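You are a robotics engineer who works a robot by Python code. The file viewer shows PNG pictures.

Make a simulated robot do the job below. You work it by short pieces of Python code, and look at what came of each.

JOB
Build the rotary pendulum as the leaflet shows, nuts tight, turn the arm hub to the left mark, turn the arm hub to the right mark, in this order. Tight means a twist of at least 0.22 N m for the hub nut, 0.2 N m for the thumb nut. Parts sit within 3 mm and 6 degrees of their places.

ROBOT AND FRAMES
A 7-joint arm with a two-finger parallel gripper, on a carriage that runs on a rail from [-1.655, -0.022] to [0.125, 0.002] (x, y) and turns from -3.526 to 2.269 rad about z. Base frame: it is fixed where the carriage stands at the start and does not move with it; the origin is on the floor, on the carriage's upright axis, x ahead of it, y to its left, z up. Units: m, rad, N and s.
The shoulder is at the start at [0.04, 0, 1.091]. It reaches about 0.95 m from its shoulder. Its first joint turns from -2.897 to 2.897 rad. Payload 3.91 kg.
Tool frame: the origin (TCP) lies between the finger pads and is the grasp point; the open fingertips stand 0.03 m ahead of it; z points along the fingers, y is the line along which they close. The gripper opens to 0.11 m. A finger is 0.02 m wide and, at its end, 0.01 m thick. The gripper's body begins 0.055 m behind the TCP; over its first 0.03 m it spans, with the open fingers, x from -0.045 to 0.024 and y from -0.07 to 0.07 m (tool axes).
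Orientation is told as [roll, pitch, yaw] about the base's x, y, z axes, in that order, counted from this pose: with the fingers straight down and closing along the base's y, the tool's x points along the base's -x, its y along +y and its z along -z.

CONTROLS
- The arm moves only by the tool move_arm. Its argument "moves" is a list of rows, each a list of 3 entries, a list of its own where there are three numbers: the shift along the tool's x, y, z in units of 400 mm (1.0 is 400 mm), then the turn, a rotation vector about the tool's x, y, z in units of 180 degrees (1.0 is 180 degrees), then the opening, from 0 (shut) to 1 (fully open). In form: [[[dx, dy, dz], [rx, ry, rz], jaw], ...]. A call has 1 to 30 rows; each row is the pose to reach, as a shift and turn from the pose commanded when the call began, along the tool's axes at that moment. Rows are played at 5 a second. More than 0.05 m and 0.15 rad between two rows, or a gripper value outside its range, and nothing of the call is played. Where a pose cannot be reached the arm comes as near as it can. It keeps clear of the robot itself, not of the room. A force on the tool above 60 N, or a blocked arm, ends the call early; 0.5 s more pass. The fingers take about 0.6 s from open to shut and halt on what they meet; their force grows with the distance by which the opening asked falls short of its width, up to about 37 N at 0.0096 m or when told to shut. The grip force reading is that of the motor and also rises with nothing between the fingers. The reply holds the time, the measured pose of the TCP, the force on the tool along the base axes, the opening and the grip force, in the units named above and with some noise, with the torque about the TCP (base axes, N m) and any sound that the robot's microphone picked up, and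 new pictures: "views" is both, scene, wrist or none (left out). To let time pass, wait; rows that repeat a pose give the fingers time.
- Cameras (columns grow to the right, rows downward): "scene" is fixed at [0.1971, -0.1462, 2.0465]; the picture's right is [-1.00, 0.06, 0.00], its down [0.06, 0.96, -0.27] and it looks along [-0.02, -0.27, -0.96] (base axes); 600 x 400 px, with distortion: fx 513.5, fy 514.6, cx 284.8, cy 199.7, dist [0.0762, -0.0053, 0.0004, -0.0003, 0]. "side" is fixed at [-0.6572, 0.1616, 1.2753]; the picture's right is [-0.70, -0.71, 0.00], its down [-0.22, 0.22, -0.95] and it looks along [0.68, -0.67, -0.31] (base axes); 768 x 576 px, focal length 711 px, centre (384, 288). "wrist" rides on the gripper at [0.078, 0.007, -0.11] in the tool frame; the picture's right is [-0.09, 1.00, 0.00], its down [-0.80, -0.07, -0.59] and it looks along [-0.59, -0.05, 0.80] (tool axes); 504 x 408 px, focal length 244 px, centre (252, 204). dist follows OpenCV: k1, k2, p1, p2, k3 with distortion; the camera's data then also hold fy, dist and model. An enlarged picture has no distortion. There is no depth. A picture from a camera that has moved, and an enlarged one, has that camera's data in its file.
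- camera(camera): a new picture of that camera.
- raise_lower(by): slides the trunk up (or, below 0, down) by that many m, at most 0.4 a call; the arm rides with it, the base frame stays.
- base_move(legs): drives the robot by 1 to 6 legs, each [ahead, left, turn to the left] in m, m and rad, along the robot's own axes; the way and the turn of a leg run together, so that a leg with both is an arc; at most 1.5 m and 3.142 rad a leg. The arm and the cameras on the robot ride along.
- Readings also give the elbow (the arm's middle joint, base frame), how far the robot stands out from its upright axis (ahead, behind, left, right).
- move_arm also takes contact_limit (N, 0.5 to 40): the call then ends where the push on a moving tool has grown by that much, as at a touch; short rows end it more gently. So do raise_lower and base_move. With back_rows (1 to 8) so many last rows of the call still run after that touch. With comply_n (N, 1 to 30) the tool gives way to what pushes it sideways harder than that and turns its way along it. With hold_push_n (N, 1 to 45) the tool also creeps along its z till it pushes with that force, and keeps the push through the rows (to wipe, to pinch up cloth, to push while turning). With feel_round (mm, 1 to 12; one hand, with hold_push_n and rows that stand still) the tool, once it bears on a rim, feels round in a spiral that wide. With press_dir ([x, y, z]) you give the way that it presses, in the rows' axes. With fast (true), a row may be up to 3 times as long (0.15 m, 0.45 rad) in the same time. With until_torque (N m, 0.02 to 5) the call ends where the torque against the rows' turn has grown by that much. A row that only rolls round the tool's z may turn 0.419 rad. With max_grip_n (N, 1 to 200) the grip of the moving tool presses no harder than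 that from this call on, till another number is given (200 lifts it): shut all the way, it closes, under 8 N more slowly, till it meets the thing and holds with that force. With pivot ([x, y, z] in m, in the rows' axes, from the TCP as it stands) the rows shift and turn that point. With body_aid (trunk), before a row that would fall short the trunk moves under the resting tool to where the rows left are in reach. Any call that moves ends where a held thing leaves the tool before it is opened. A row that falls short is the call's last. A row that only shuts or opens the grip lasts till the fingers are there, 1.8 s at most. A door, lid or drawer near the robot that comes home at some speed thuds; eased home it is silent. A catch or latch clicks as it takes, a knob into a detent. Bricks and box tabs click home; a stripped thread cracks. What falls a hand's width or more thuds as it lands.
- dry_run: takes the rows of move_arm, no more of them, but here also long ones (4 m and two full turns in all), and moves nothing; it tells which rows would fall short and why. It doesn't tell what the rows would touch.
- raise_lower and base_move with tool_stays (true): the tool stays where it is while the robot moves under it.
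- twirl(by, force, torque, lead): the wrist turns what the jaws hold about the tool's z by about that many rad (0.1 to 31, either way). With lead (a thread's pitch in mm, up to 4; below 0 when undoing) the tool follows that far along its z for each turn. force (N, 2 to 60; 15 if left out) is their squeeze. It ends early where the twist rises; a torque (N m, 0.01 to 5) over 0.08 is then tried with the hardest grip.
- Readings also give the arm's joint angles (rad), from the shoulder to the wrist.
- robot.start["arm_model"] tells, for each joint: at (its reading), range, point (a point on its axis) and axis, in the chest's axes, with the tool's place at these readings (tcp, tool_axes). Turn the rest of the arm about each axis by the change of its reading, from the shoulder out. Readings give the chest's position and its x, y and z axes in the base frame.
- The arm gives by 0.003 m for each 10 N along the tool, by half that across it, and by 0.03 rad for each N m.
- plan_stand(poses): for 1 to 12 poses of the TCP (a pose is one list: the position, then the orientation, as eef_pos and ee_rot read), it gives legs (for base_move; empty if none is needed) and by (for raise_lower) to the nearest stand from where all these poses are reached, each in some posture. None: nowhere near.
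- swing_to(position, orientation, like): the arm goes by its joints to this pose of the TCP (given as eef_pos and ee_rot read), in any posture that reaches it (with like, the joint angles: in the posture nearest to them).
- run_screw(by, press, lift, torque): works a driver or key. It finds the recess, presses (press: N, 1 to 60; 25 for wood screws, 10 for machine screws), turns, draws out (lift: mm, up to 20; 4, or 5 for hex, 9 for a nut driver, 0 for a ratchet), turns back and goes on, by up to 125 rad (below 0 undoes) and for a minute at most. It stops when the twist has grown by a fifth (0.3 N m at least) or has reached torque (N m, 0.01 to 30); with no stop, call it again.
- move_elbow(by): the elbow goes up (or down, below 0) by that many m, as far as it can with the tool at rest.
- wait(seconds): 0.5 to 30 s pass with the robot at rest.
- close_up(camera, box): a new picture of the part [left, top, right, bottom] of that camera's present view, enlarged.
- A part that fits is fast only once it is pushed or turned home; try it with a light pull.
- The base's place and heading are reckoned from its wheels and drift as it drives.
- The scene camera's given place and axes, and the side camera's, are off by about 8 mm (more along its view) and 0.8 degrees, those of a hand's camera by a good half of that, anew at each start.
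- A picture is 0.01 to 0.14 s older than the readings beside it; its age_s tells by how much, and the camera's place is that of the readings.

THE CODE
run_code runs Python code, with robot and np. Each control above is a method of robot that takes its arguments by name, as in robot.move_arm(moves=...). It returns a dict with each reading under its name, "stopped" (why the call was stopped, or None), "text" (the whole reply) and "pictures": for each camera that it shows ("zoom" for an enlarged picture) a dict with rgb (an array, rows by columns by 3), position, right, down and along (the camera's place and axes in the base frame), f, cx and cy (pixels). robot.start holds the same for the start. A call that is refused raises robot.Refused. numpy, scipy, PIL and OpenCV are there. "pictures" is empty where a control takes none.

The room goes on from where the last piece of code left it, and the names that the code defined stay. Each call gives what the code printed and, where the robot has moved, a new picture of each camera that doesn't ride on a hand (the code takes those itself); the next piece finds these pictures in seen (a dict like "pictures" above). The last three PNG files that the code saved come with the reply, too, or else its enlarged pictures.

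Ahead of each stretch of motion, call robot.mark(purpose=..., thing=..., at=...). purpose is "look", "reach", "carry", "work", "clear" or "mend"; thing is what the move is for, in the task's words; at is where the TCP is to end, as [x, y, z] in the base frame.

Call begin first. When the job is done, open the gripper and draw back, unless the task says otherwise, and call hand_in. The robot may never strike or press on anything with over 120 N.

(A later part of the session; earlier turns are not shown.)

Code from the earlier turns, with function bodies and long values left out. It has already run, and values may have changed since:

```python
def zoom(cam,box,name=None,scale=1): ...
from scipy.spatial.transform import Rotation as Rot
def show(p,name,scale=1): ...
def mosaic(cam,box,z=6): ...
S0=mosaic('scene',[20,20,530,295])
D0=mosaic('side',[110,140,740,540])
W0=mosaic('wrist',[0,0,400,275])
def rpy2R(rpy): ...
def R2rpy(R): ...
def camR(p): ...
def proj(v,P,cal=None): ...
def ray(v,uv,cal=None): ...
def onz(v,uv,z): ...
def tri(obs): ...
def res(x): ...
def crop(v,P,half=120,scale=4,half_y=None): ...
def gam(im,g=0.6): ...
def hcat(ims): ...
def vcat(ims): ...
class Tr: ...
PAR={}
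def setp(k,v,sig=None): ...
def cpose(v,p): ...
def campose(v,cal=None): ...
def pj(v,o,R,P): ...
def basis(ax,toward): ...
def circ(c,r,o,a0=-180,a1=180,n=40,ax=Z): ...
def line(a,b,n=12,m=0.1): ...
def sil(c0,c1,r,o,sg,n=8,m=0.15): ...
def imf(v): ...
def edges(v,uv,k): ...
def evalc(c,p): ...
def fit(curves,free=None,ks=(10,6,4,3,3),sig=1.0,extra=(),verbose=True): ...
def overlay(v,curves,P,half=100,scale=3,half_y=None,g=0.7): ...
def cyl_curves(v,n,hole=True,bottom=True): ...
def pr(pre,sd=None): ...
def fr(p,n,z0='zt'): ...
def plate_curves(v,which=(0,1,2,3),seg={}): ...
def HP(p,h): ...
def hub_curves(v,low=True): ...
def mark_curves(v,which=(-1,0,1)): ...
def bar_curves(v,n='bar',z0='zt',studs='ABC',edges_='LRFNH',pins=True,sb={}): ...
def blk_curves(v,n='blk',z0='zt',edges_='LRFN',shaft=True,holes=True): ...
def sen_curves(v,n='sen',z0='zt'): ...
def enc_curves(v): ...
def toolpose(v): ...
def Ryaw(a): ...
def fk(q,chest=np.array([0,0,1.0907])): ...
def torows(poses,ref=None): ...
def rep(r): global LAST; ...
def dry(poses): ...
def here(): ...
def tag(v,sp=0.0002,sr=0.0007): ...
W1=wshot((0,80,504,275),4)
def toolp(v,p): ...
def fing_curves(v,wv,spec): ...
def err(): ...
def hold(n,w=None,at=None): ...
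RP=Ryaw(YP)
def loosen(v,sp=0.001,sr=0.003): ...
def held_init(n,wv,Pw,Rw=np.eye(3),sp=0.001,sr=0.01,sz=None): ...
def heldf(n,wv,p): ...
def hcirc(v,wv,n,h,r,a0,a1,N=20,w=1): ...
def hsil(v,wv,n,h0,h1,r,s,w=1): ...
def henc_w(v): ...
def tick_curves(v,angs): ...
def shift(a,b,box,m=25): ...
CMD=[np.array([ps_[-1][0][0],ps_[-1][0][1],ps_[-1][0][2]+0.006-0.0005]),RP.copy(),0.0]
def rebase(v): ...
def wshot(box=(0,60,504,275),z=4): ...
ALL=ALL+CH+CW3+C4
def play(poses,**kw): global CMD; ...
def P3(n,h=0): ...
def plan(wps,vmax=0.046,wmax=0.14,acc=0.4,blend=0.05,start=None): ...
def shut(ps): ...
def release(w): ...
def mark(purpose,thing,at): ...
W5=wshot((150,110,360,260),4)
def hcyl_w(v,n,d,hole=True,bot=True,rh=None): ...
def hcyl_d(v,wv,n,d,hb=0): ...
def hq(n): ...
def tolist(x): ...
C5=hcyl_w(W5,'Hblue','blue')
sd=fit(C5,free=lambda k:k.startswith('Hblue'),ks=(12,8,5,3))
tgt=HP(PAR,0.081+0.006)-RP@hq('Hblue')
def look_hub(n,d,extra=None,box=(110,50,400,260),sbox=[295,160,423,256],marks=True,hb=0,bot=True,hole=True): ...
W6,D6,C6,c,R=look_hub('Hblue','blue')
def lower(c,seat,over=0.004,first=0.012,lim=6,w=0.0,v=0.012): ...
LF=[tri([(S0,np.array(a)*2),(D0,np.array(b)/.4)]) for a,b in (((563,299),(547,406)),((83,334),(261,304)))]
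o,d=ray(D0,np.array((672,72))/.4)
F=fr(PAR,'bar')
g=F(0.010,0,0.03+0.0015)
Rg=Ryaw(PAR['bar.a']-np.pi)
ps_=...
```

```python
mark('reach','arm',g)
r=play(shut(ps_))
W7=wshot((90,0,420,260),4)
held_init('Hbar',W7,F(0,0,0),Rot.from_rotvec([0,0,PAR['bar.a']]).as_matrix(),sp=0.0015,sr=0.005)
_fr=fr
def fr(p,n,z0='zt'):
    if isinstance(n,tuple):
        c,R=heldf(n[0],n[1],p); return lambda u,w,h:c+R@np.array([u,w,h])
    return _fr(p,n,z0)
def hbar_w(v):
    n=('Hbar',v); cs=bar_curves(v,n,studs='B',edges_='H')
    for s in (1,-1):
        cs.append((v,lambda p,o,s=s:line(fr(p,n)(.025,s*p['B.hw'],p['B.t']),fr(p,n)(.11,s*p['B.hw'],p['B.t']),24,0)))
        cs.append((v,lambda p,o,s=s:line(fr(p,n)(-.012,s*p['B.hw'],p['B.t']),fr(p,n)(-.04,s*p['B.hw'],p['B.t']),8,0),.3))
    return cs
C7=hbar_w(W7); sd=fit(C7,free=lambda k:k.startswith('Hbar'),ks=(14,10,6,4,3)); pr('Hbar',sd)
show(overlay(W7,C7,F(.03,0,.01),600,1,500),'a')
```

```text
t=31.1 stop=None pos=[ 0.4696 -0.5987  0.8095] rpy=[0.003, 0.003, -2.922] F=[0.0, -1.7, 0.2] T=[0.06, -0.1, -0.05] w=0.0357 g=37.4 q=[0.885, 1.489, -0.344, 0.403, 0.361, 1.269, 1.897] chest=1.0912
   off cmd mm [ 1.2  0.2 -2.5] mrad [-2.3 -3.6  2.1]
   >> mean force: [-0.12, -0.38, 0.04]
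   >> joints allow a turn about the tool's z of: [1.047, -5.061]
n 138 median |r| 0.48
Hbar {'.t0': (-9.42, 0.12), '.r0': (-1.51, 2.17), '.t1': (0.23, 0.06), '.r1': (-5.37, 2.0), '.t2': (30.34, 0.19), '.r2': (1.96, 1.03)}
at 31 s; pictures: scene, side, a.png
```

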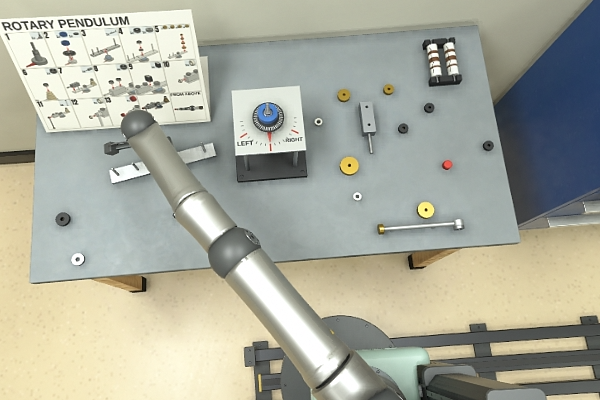

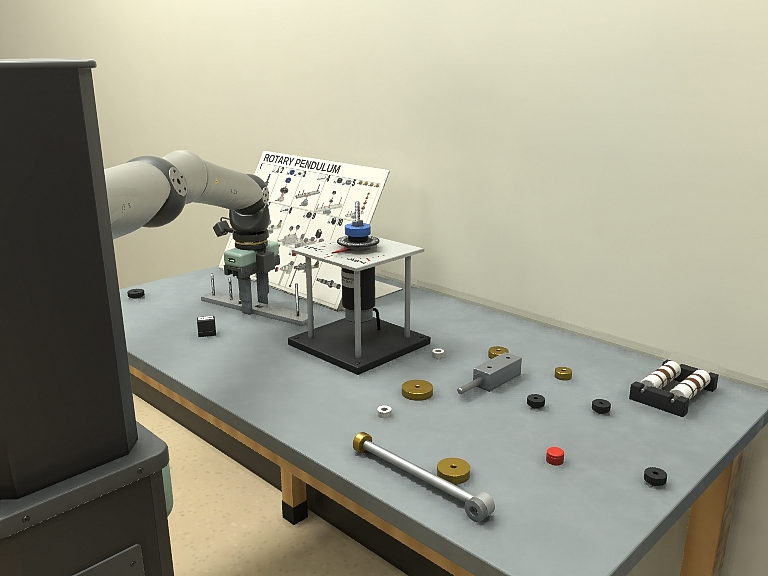

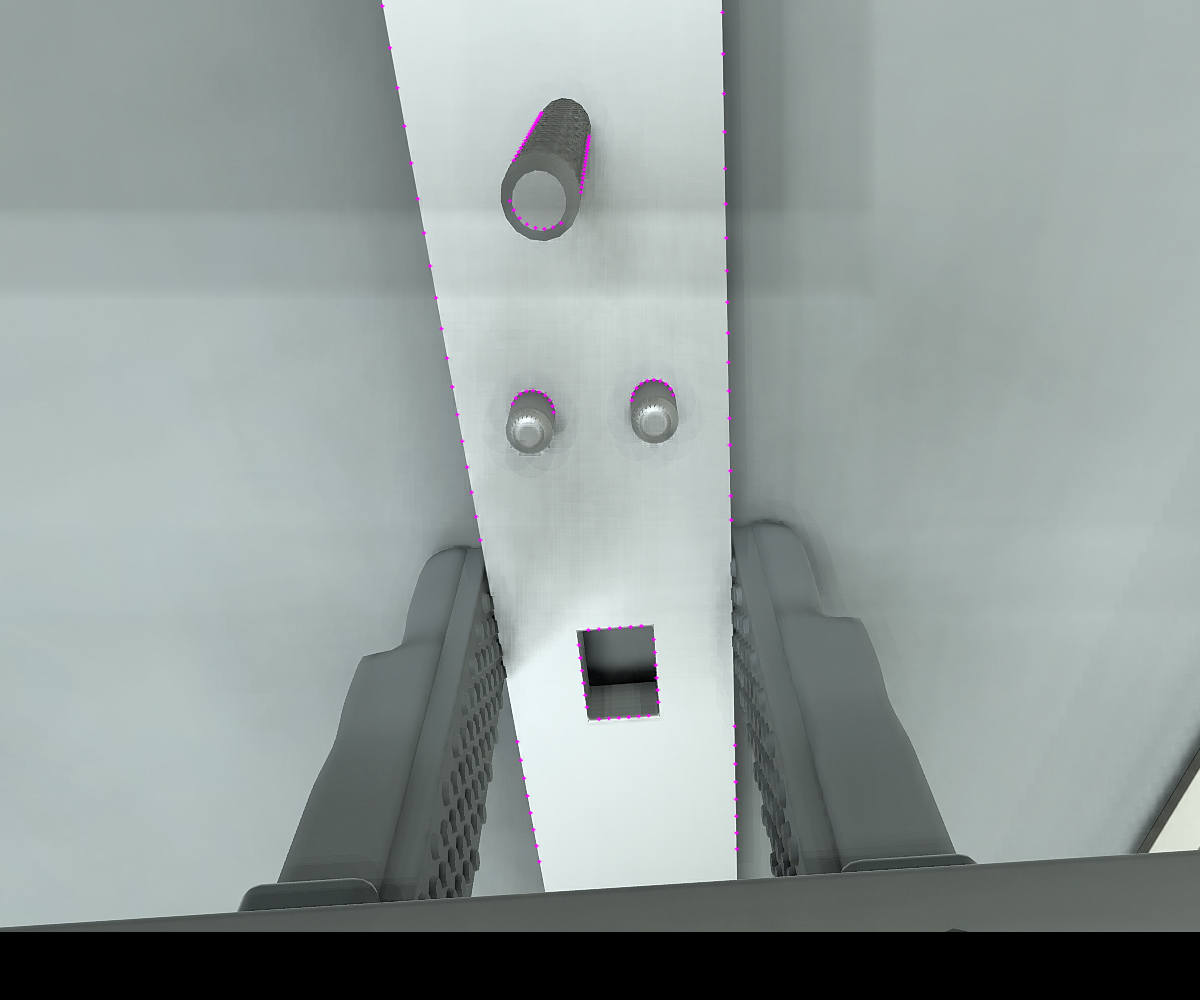

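```python
Rb=Ryaw(PAR['st.a']-np.pi)
tgt=HP(PAR,0.081+0.007)-Rb@hq('Hbar')
ps_=plan([(CMD[0]+[-0.004,0.008,0.05],CMD[1],0,0.02,0.025),(np.array([0.44,-0.56,1.10]),Ryaw(-2.5),0,0.08),(tgt+[0.02,0.005,0.028],Rb,0,0.03),(tgt,Rb,0,0,0.02)],vmax=0.04,wmax=0.12,acc=0.3)
for p,R,_ in ps_:
    o=p+R@hq('Hbar'); u=R[:,0]; print(o,o-0.125*u,o+0.145*u)
dry(ps_)
```

```text
[ 0.4587 -0.6002  0.788 ] [ 0.3366 -0.6271  0.788 ] [ 0.6003 -0.5689  0.788 ]
[ 0.4572 -0.5971  0.807 ] [ 0.3351 -0.6241  0.807 ] [ 0.5988 -0.5658  0.807 ]
[ 0.4552 -0.5934  0.8308] [ 0.3331 -0.6204  0.8308] [ 0.5968 -0.5622  0.8308]
[ 0.4528 -0.5904  0.8559] [ 0.3321 -0.6226  0.8559] [ 0.5929 -0.5531  0.8559]
[ 0.4493 -0.5862  0.8927] [ 0.3309 -0.6263  0.8927] [ 0.5866 -0.5397  0.8927]
[ 0.4456 -0.5819  0.9309] [ 0.3302 -0.6299  0.9309] [ 0.5795 -0.5261  0.9309]
[ 0.442  -0.5775  0.9691] [ 0.3301 -0.6332  0.9691] [ 0.5717 -0.5128  0.9691]
[ 0.4374 -0.5733  1.0072] [ 0.3297 -0.6367  1.0072] [ 0.5624 -0.4998  1.0072]
[ 0.4223 -0.5723  1.0422] [ 0.3203 -0.6445  1.0422] [ 0.5406 -0.4884  1.0422]
[ 0.405  -0.5747  1.0582] [ 0.3107 -0.6568  1.0582] [ 0.5144 -0.4796  1.0582]
[ 0.3879 -0.5784  1.0661] [ 0.3023 -0.6695  1.0661] [ 0.4871 -0.4726  1.0661]
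[ 0.3674 -0.5833  1.0701] [ 0.2915 -0.6826  1.0701] [ 0.4555 -0.4681  1.0701]
[ 0.3442 -0.5894  1.0708] [ 0.2787 -0.6958  1.0708] [ 0.4202 -0.4659  1.0708]
[ 0.3207 -0.5955  1.0711] [ 0.2662 -0.708   1.0711] [ 0.3838 -0.465   1.0711]
[ 0.2972 -0.6015  1.0713] [ 0.2543 -0.719   1.0713] [ 0.3469 -0.4653  1.0713]
[ 0.2737 -0.6075  1.0716] [ 0.2429 -0.7286  1.0716] [ 0.3094 -0.467   1.0716]
[ 0.2503 -0.6133  1.0719] [ 0.2319 -0.737   1.0719] [ 0.2716 -0.4699  1.0719]
[ 0.2326 -0.6178  1.0715] [ 0.2261 -0.7426  1.0715] [ 0.2401 -0.473   1.0715]
[ 0.226  -0.6194  1.0701] [ 0.2276 -0.7444  1.0701] [ 0.2241 -0.4745  1.0701]
[ 0.209  -0.6235  1.062 ] [ 0.2106 -0.7485  1.062 ] [ 0.2072 -0.4785  1.062 ]
[ 0.1967 -0.6265  1.0496] [ 0.1984 -0.7515  1.0496] [ 0.1949 -0.4815  1.0496]
[ 0.193  -0.6275  1.0444] [ 0.1946 -0.7524  1.0444] [ 0.1911 -0.4825  1.0444]
22 rows: every row is in reach
at 31 s; pictures: scene, side
```

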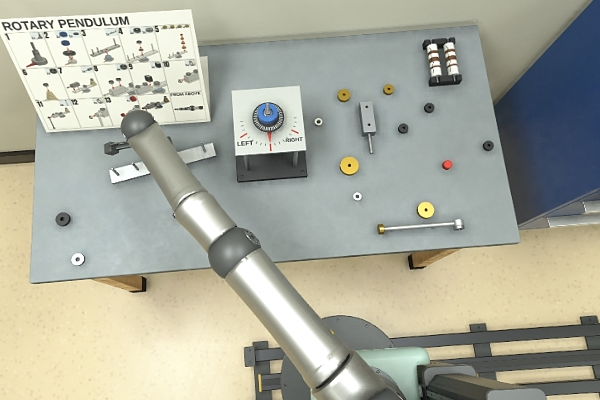

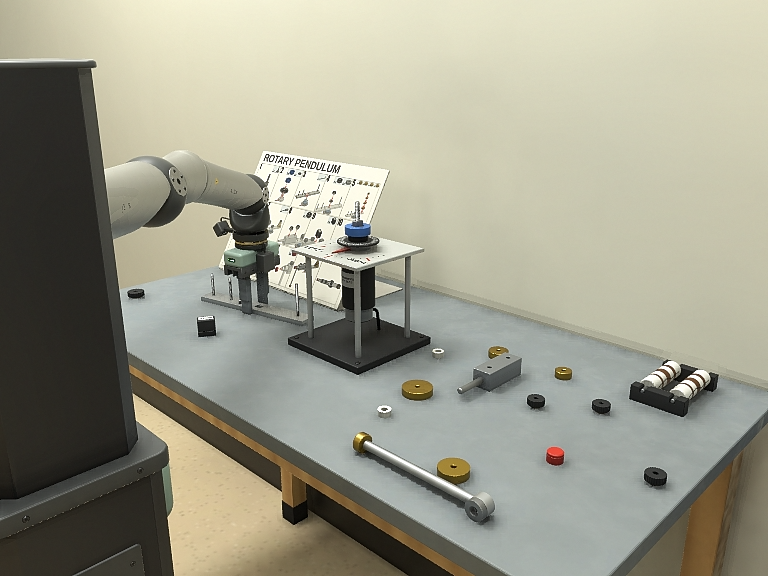

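```python
tgt=HP(PAR,0.081+0.010)-Rb@hq('Hbar')
ps_=plan([(CMD[0]+[-0.004,0.008,0.05],CMD[1],0,0.02,0.025),(np.array([0.44,-0.56,1.10]),Ryaw(-2.5),0,0.08),(tgt+[0.012,0.003,0.026],Rb,0,0.03),(tgt,Rb,0,0,0.02)],vmax=0.04,wmax=0.12,acc=0.3)
mark('carry','arm',HP(PAR,0.040)-Rb@hq('Hbar'))
r=play(ps_)
W8=wshot((90,0,420,260),4); D8=mosaic('side',[265,135,460,256])
def hbar_d(v,wv):
    n=('Hbar',wv); cs=bar_curves(v,n,studs='ABC',edges_='',pins=False)
    for h in (0,'B.t'):
        g=lambda p,h=h:(p[h] if h else 0)
        cs.append((v,lambda p,o,g=g:line(fr(p,n)(.03,p['B.hw'],g(p)),fr(p,n)(.14,p['B.hw'],g(p)),24,0),.7))
        cs.append((v,lambda p,o,g=g:line(fr(p,n)(-.03,p['B.hw'],g(p)),fr(p,n)(-.12,p['B.hw'],g(p)),24,0),.7))
        cs.append((v,lambda p,o,g=g:line(fr(p,n)(p['B.l1'],p['B.hw'],g(p)),fr(p,n)(p['B.l1'],-p['B.hw'],g(p)),10),.7))
    return cs
C8=hbar_w(W8)+mark_curves(W8,(1,-1))+hbar_d(D8,W8)+fing_curves(D8,W8,[(-1,'front'),(1,'back')])
sd=fit(C8,free=lambda k:k.startswith(('Hbar',W8['id'])),ks=(12,8,5,3,3)); pr('Hbar',sd); pr(W8['id'])
c,R=heldf('Hbar',W8,PAR); print((c-HP(PAR,0))*1e3,'z axis',R[:,2],'yaw diff',np.arctan2(R[1,0],R[0,0])-PAR['st.a'])
show(overlay(W8,C8,c+[0,.03,.01],600,0.9,500),'a'); show(overlay(D8,C8,c,560,1.4,330),'b')
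```

```text
t=35.8 stop=None pos=[ 0.192  -0.6196  1.0776] rpy=[0.002, 0.001, -1.562] F=[-0.5, 0.0, -2.4] T=[-0.05, -0.02, 0.01] w=0.0357 g=37.4 q=[1.23, 0.737, -0.187, 1.134, 0.133, 1.283, 0.155] chest=1.0912
   off cmd mm [-0.7 -1.6 -0.1] mrad [ 1.  -2.  -4.1]
   >> joints allow a turn about the tool's z of: [3.142, -3.491]
n 466 median |r| 0.45
Hbar {'.t0': (-9.57, 0.09), '.r0': (-1.59, 1.91), '.t1': (0.25, 0.06), '.r1': (-4.72, 1.25), '.t2': (30.44, 0.14), '.r2': (1.55, 0.88)}
V9_ {'e0': 0.82, 'e1': -0.11, 'e2': -5.4, 'e3': -1.21, 'e4': -1.46, 'e5': -0.7}
[-1.6403 -1.4643 90.1187] z axis [-0.0017  0.0039  1.    ] yaw diff -0.00696144942908794
at 36 s; pictures: scene, side, a.png, b.png
```

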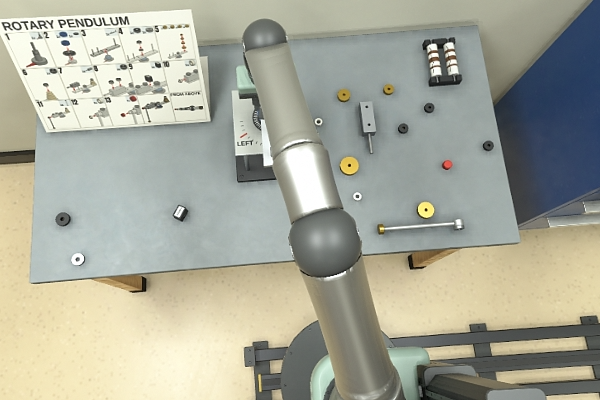

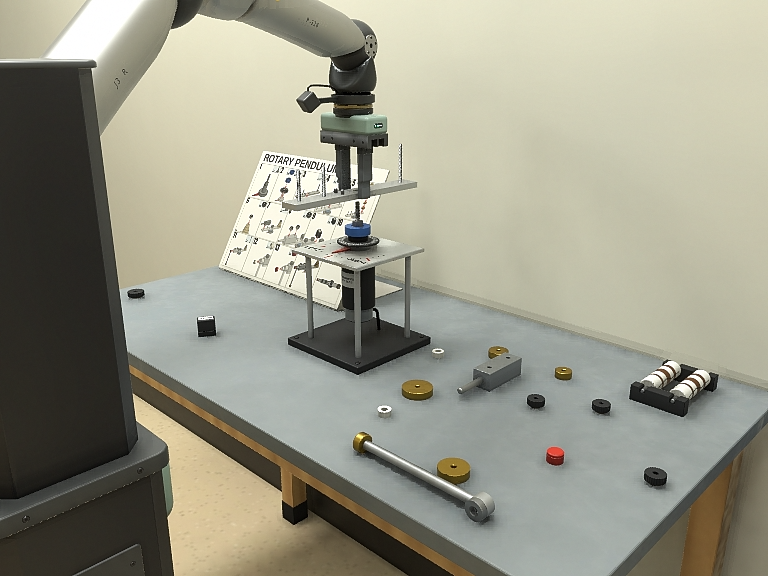

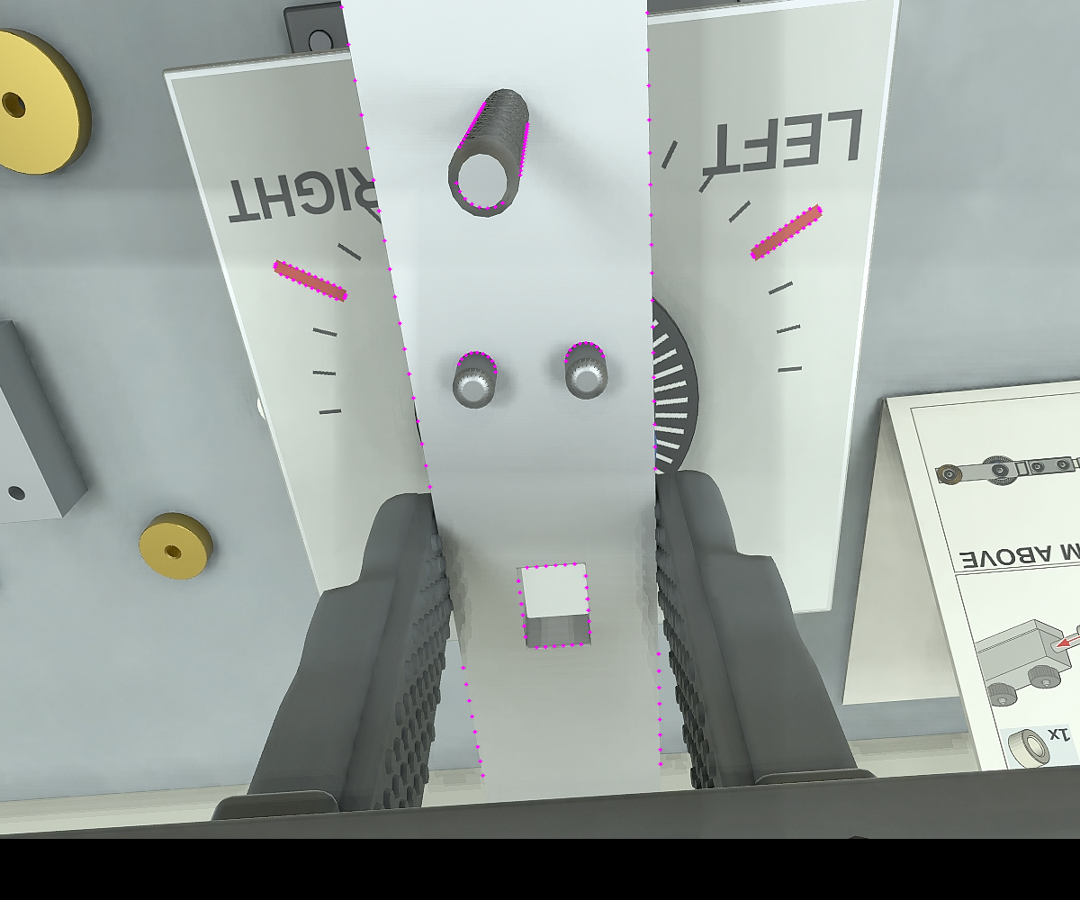

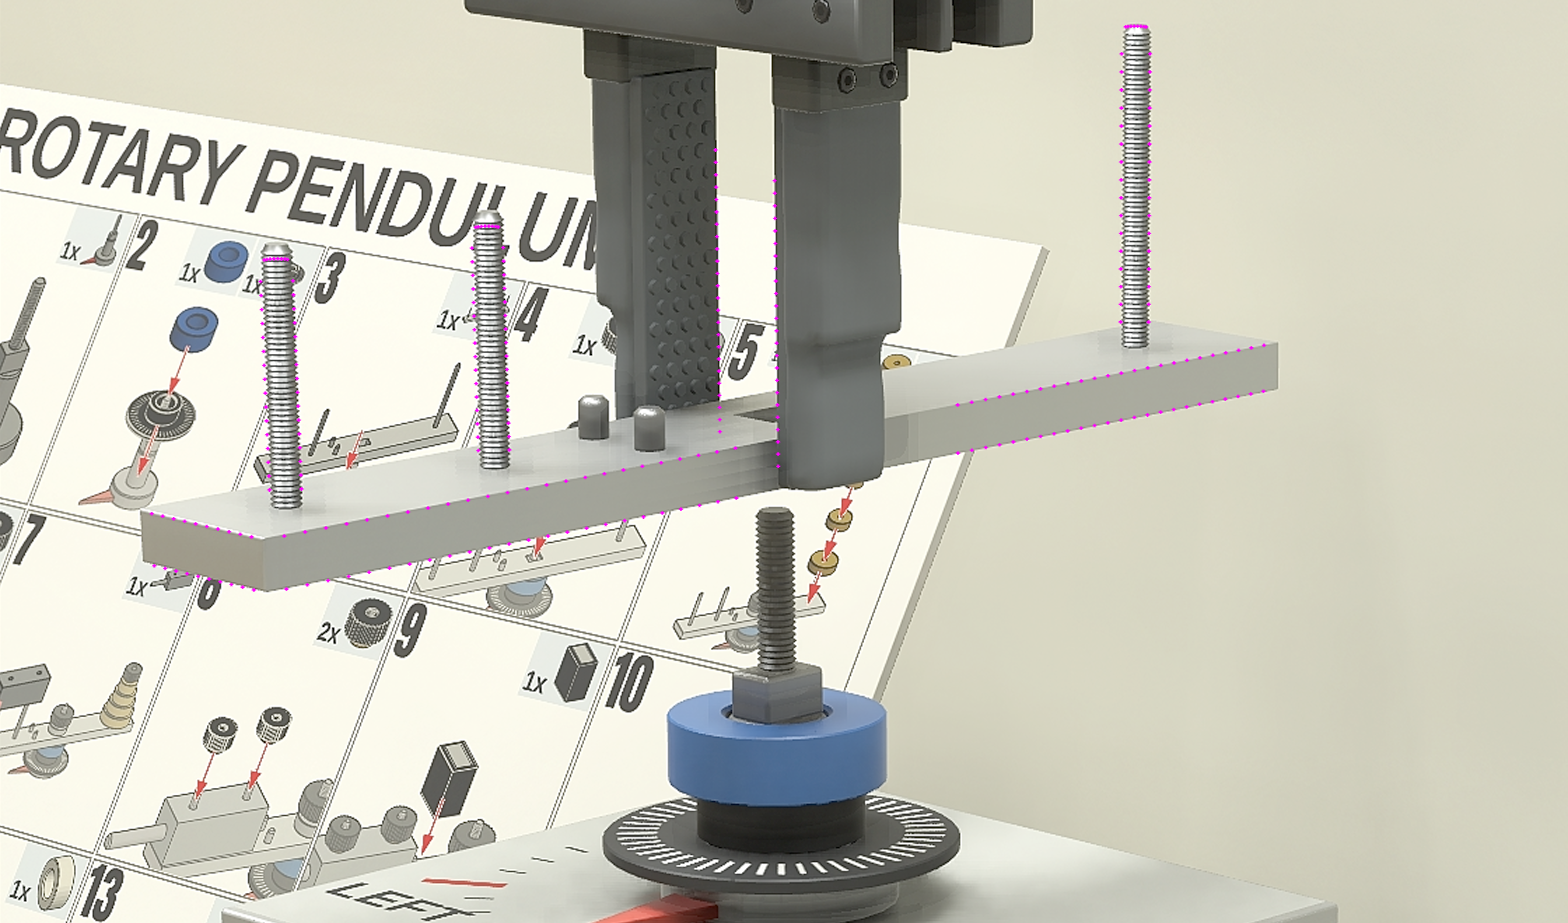

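```python
PAR['B.hA']=0.0577
r=lower(c,HP(PAR,0.040),first=0.007)
show(gam(mosaic('side',[295,190,423,286])['rgb']),'b',1.5)
```

```text
t=38.4 stop=stopped in row 6: the force on the tool changed by as much as was asked; the commanded pose now lies on the row's line, as far along as the tool got pos=[ 0.1947 -0.6173  1.0337] rpy=[0.0, 0.001, -1.564] F=[-1.0, -1.2, -2.2] T=[-0.02, 0.03, -0.01] w=0.0357 g=37.4 q=[1.22, 0.763, -0.185, 1.206, 0.138, 1.183, 0.155] chest=1.0911
   off cmd mm [ 0.4 -0.7 -0.1] mrad [ 1.   0.  -6.1]
   >> joints allow a turn about the tool's z of: [3.142, -3.491]
   >> stopped in row 6: the force on the tool changed by as much as was asked; the commanded pose now lies on the row's line, as far along as the tool got
short of seat by mm 6.19
at 38 s; pictures: scene, side, b.png
```

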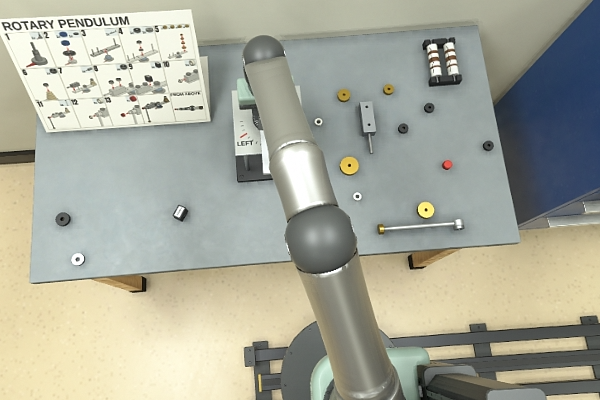

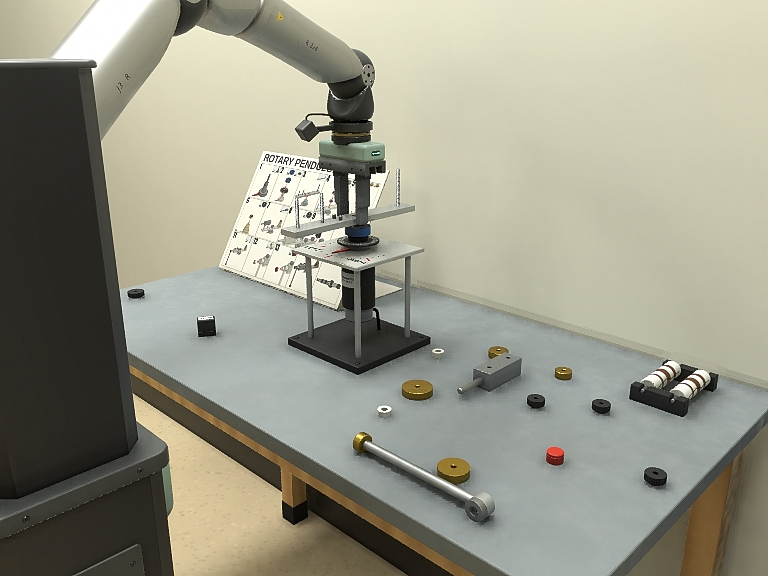

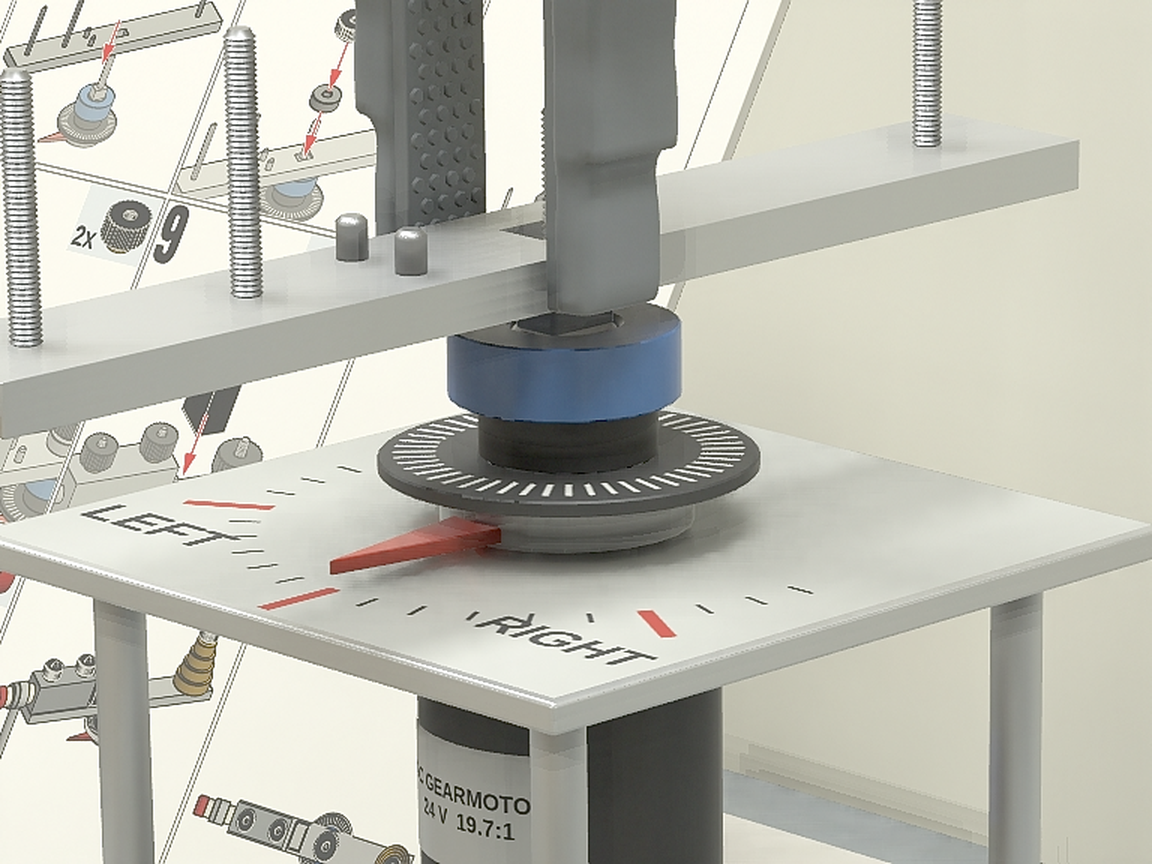

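```python
W9=wshot((90,0,420,260),4); D9=mosaic('side',[265,160,460,256])
C9=hbar_w(W9)+mark_curves(W9,(1,-1))+hbar_d(D9,W9)+fing_curves(D9,W9,[(-1,'front'),(1,'back')])
sd=fit(C9,free=lambda k:k.startswith(('Hbar',W9['id'])),ks=(12,8,5,3,3)); pr('Hbar',sd); pr(W9['id'])
c,R=heldf('Hbar',W9,PAR); print((c-HP(PAR,0))*1e3,'z axis',R[:,2],'yaw diff',np.arctan2(R[1,0],R[0,0])-PAR['st.a'])
z=zoom('wrist',[212,150,296,218]); show(gam(z['rgb']),'a',2)
```

```text
n 469 median |r| 0.45
Hbar {'.t0': (-9.47, 0.08), '.r0': (-2.48, 2.05), '.t1': (0.21, 0.06), '.r1': (-1.85, 1.27), '.t2': (30.32, 0.12), '.r2': (1.36, 0.9)}
V10_ {'e0': -1.93, 'e1': -0.07, 'e2': -5.5, 'e3': -0.12, 'e4': 0.01, 'e5': 0.63}
[ 1.0269  1.1844 47.8884] z axis [-0.0026  0.0038  1.    ] yaw diff -0.006862331273739919
at 38 s; pictures: a.png
```

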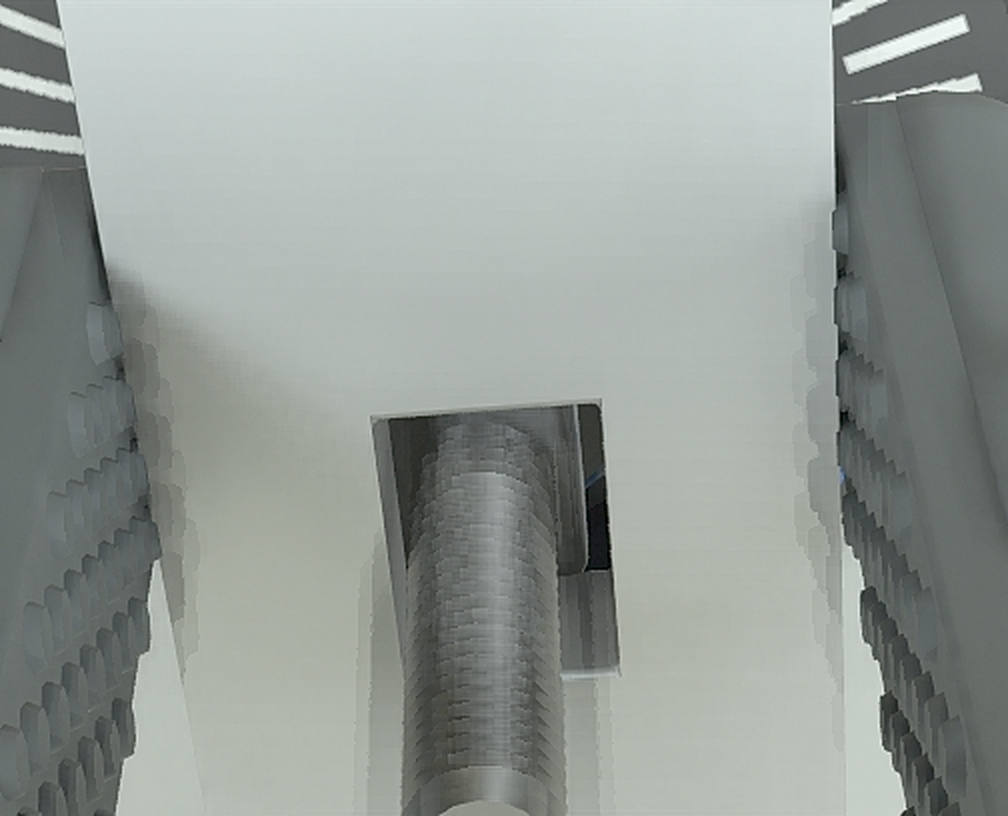

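```python
d=HP(PAR,0.040)-c
ps_=[(CMD[0]+[d[0]*.6,d[1]*.6,0.0003],CMD[1],0),(CMD[0]+[d[0],d[1],0.0],CMD[1],0)]+[(CMD[0]+[d[0],d[1],-z],CMD[1],0) for z in (.001,.003,.006,.009,.012)]
z0=CMD[0][2]; r=play(ps_,contact_limit=8); print((CMD[0][2]-z0-d[2])*1e3)
show(gam(mosaic('side',[295,190,423,286])['rgb']),'b',1.5)
```

```text
t=40.7 stop=stopped in row 7: the force on the tool changed by as much as was asked; the commanded pose now lies on the row's line, as far along as the tool got pos=[ 0.1936 -0.618   1.0266] rpy=[0.002, 0.003, -1.562] F=[0.2, -0.2, -2.4] T=[-0.02, 0.01, 0.01] w=0.0357 g=37.0 q=[1.223, 0.773, -0.185, 1.211, 0.141, 1.171, 0.15] chest=1.0911
   off cmd mm [ 0.3 -0.2 -0.1] mrad [ 3.  -2.  -4.1]
   >> joints allow a turn about the tool's z of: [3.142, -3.665]
   >> stopped in row 7: the force on the tool changed by as much as was asked; the commanded pose now lies on the row's line, as far along as the tool got
0.778397188872848
at 41 s; pictures: scene, side, b.png
```

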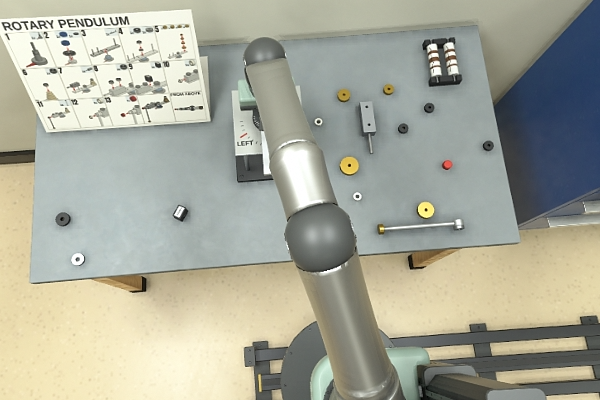

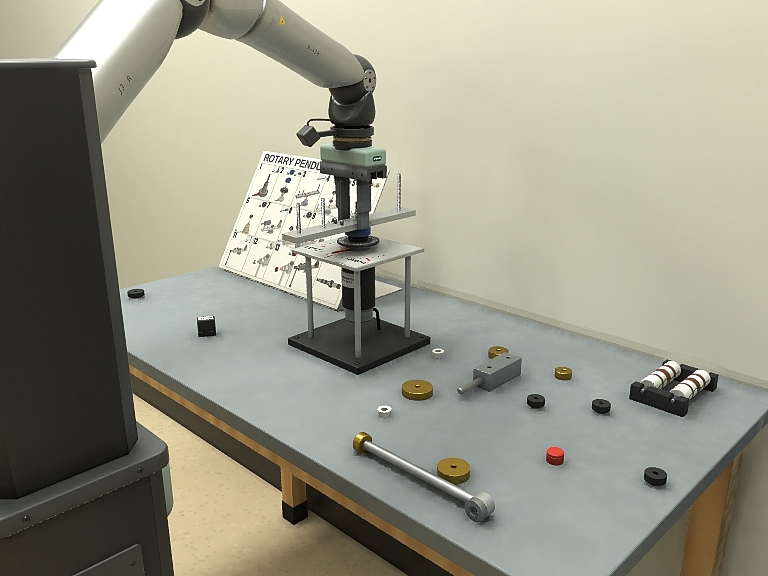

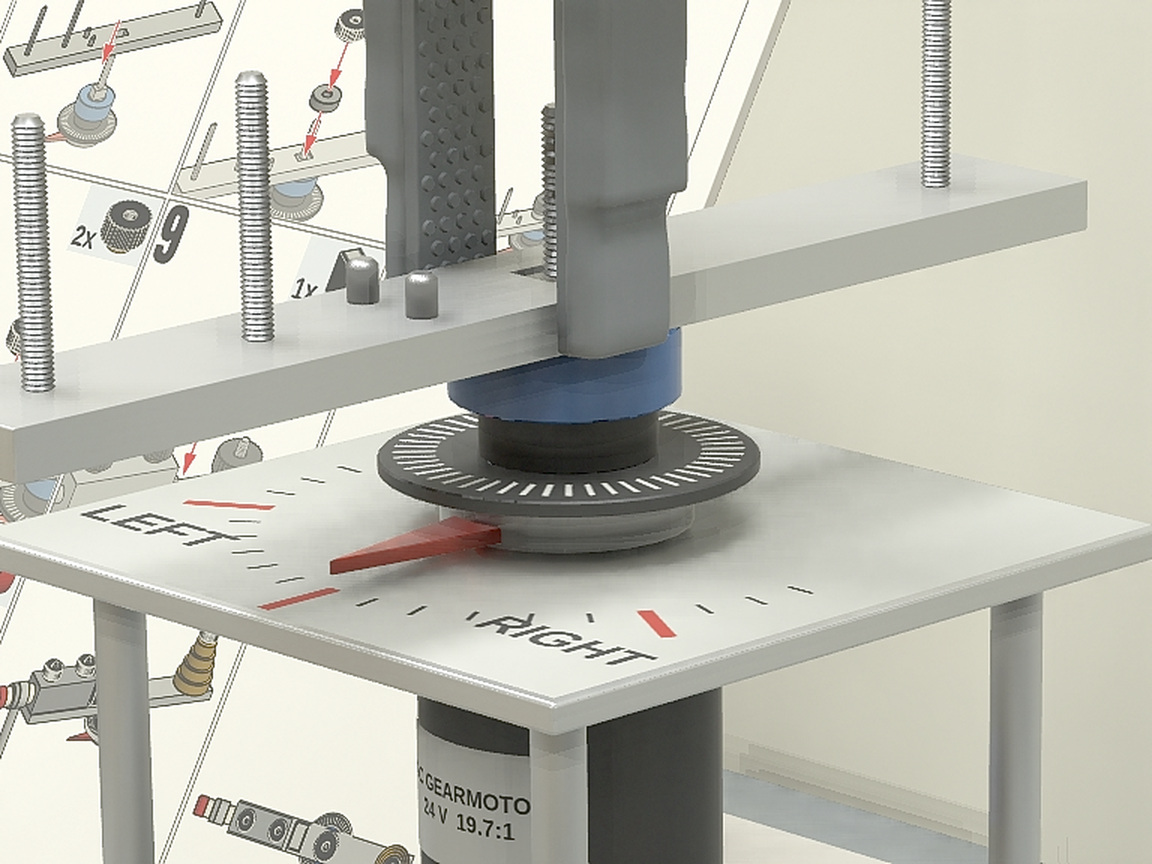

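```python
ALL=ALL+C6+C7+C8+C9
PAR['B.hA']=0.0577
sd=fit(ALL,ks=(4,3,3))
for k in ('G.','st.','zt','wrist','side','B.'): pr(k,sd)
print(robot.plan_stand(poses=[tolist(P3('hnut',0.035))+[0,0,-1.2],tolist(HP(PAR,0.13))+[0,0,-1.56]])['text'])
release(0.05)
ps_=plan([(CMD[0]+[0,0,0.07],CMD[1],0.05,0.025),(np.array([0.25,-0.59,1.105]),Ryaw(-1.5),0.05)])
mark('clear','arm',ps_[-1][0]); r=play(ps_); e0=np.array(r['eef_pos'])
mark('reach','washer',P3('wash',0.032))
r=robot.base_move(legs=[[0.12,0,0]]); print(r['robot x, y, heading']); CMD[0]=CMD[0]+np.array(r['eef_pos'])-e0; rep(r)
```

```text
n 6996 median |r| 0.26
G. {'fx': (9.75, 0.06), 'fz': (29.94, 0.1), 'dy': (0.84, 0.07), 'cx': (0.03, 0.31), 'cy': (0.22, 0.31), 'th': 10.0}
st. {'x': (193.65, 0.45), 'y': (-627.54, 0.46), 'a': (1585.32, 1.2), 'z': (956.73, 0.35), 'hp': 79.5}
zt {'': (780.92, 0.48)}
wrist {'0': (2.96, 1.5), '1': (2.97, 1.33), '2': (2.57, 0.61), '3': (-0.19, 0.36), '4': (-0.62, 0.35), '5': (2.64, 0.27)}
side {'0': (-6.82, 0.49), '1': (3.17, 1.16), '2': (2.48, 0.55), '3': (2.4, 1.39), '4': (-0.55, 0.66), '5': (-2.62, 1.48)}
B. {'l1': (144.44, 0.28), 'l2': (124.69, 0.22), 'hw': (17.95, 0.04), 't': (9.72, 0.11), 'hu': (8.54, 0.04), 'hv': (5.87, 0.03), 'uA': (124.75, 0.22), 'uB': (74.92, 0.14), 'uC': (-99.84, 0.18), 'hA': (57.48, 0.17), 'hC': (75.38, 0.21), 'rs': (2.94, 0.03), 'rt': (2.67, 0.11), 'uP': (42.99, 0.13), 'wP': (7.98, 0.06), 'hP': 16.7, 'rP': (2.89, 0.08)}
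legs: None
by: None
t=41.0 stop=None pos=[ 0.1935 -0.618   1.0269] rpy=[0.002, 0.001, -1.562] F=[-1.0, -0.1, -0.3] T=[0.01, -0.01, 0.01] w=0.0495 g=0.1 q=[1.223, 0.773, -0.185, 1.211, 0.141, 1.171, 0.15] chest=1.0912
   off cmd mm [ 0.2 -0.2  0.2] mrad [ 1.  -2.  -4.1]
   >> mean force: [-0.11, -0.28, -1.03]
   >> joints allow a turn about the tool's z of: [3.142, -3.665]
t=42.6 stop=None pos=[ 0.251  -0.5892  1.105 ] rpy=[-0.001, -0.006, -1.501] F=[-0.3, 0.5, -1.0] T=[0.01, 0.05, 0.01] w=0.0495 g=0.1 q=[1.126, 0.679, -0.182, 1.152, 0.117, 1.316, 0.204] chest=1.0912
   off cmd mm [1.  0.8 0. ] mrad [-6.1  0.6 -1. ]
   >> joints allow a turn about the tool's z of: [3.142, -3.491]
[0.122, 0.0025, 0.002]
t=44.1 stop=None pos=[ 0.3707 -0.5872  1.1054] rpy=[0.001, -0.004, -1.501] F=[0.3, 0.0, -0.1] T=[0.03, 0.01, 0.03] w=0.0495 g=0.0 q=[1.126, 0.681, -0.182, 1.152, 0.117, 1.316, 0.204] chest=1.0901
   off cmd mm [1.  0.8 0. ] mrad [-3.9 -1.3 -1. ]
at 44 s; pictures: scene, side
```

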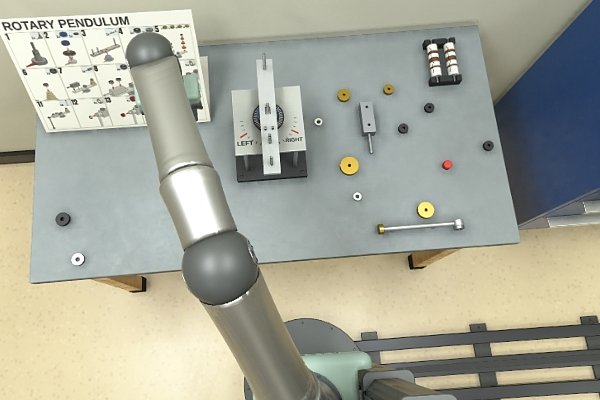

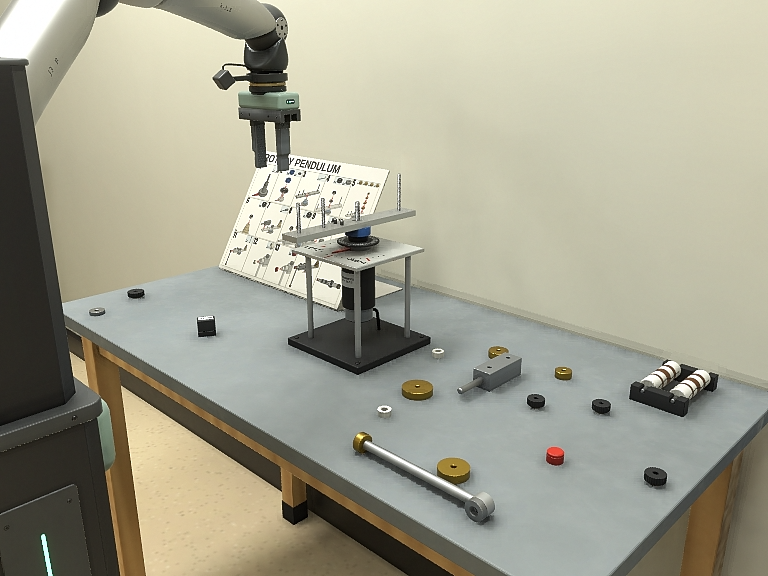

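```python
W10=wshot((0,0,504,260),3); D10=mosaic('side',[215,100,343,196]); loosen(W10,0.004,0.005)
C10=mark_curves(W10,(-1,))+sen_curves(W10)+fing_curves(D10,W10,[(-1,'front'),(1,'back'),(-1,'ftip'),(1,'ftip')])
sd=fit(C10,free=lambda k:k.startswith(W10['id']),ks=(14,10,6,4,3)); pr(W10['id'],sd)
print((toolp(W10,PAR)[0]-CMD[0])*1e3)
show(hcat([overlay(W10,C10,(756,400),756,0.8,400),overlay(D10,C10,CMD[0],150,2)]),'a')
for n,y in (('wash',-1.0),('hnut',-1.0)):
    print(n,robot.dry_run(moves=torows([(P3(n,0.033),Ryaw(y),0.05)]))['text'])
```

```text
n 85 median |r| 0.08
V11_ {'e0': (-3.26, 3.14), 'e1': (-0.75, 2.75), 'e2': (0.78, 3.29), 'e3': (1.66, 0.93), 'e4': (0.8, 0.68), 'e5': (0.29, 0.23)}
[1.8052 0.4427 0.5445]
wash every row is in reach
hnut every row is in reach
at 44 s; pictures: scene, side, a.png
```

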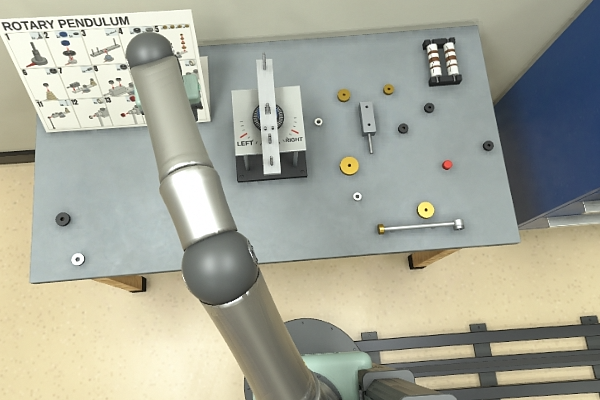

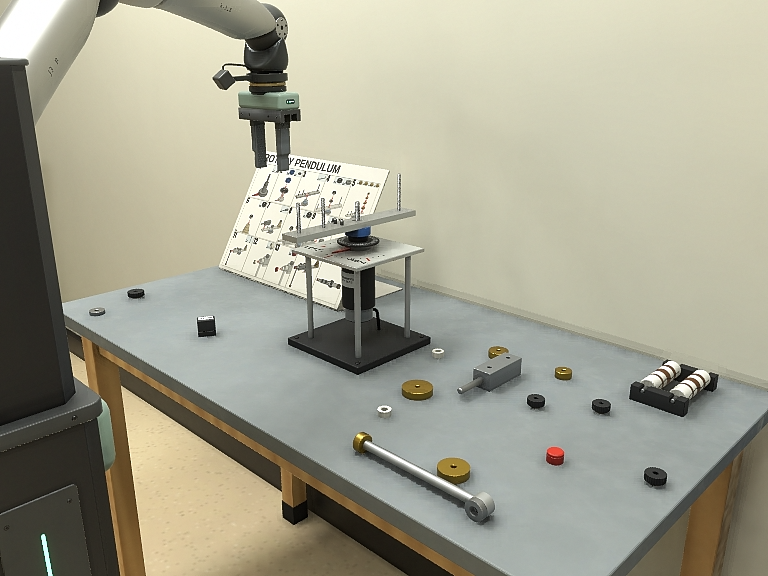

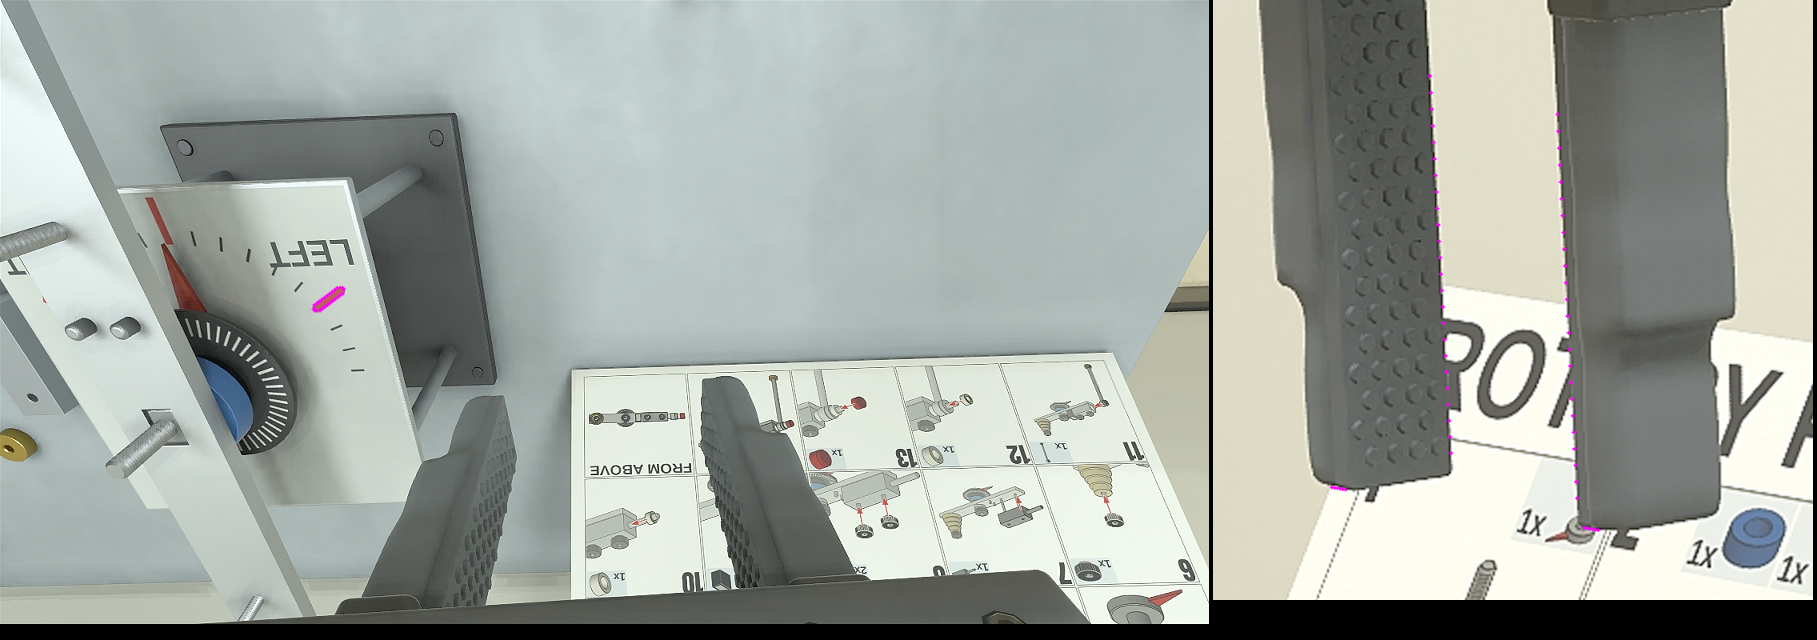

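```python
CMD[0]=CMD[0]+[0.0008,0,0]
Rg=Ryaw(-1.1); g=P3('wash',0.03+0.022)
ps_=plan([(np.array([0.62,-0.40,0.98]),Rg,0.05,0.12),(g+[0,0,0.04],Rg,0.048,0.03),(g,Rg,0.048)])
mark('reach','washer',P3('wash',0.0315)); r=play(ps_)
W11=wshot((120,60,400,260),4); D11=mosaic('side',[50,240,178,336]); loosen(W11,0.0015,0.003)
C11=cyl_curves(W11,'wash')+cyl_curves(D11,'wash')+fing_curves(D11,W11,[(-1,'front'),(1,'back'),(-1,'ftip'),(1,'ftip')])
Cw=[c_ for c_ in ALL if c_[0] in (S0,W0,W1) and False] if False else cyl_curves(S0,'wash')+cyl_curves(W1,'wash')
sd=fit(C11+Cw,free=lambda k:k.startswith((W11['id'],'wash')),ks=(12,8,6,4,3)); pr(W11['id'],sd); pr('wash',sd)
print((toolp(W11,PAR)[0]-CMD[0])*1e3)
show(hcat([overlay(W11,C11,P3('wash'),400,1,350),overlay(D11,C11,CMD[0]-[0,0,.02],150,2.4)]),'a')
```

```text
t=47.2 stop=None pos=[ 0.6762 -0.3669  0.8357] rpy=[0.003, -0.004, -1.097] F=[0.2, -0.1, 0.0] T=[-0.01, -0.02, -0.03] w=0.0475 g=0.0 q=[0.588, 1.019, -0.058, 1.306, 0.066, 0.812, 0.435] chest=1.0901
   off cmd mm [ 2.7 -0.2  2.8] mrad [-2.2 -4.5  3. ]
   >> joints allow a turn about the tool's z of: [2.967, -4.014]
n 476 median |r| 0.38
V12_ {'e0': (-1.13, 2.27), 'e1': (-1.65, 2.52), 'e2': (0.4, 2.59), 'e3': (1.46, 0.5), 'e4': (-0.42, 0.34), 'e5': (2.99, 0.25)}
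wash {'.x': (674.06, 0.2), '.y': (-366.86, 0.1), '.r': (14.78, 0.06), '.rh': (5.2, 0.19), '.h': (7.72, 0.2)}
[ 1.6731 -0.5268  3.1264]
at 47 s; pictures: scene, side, a.png
```

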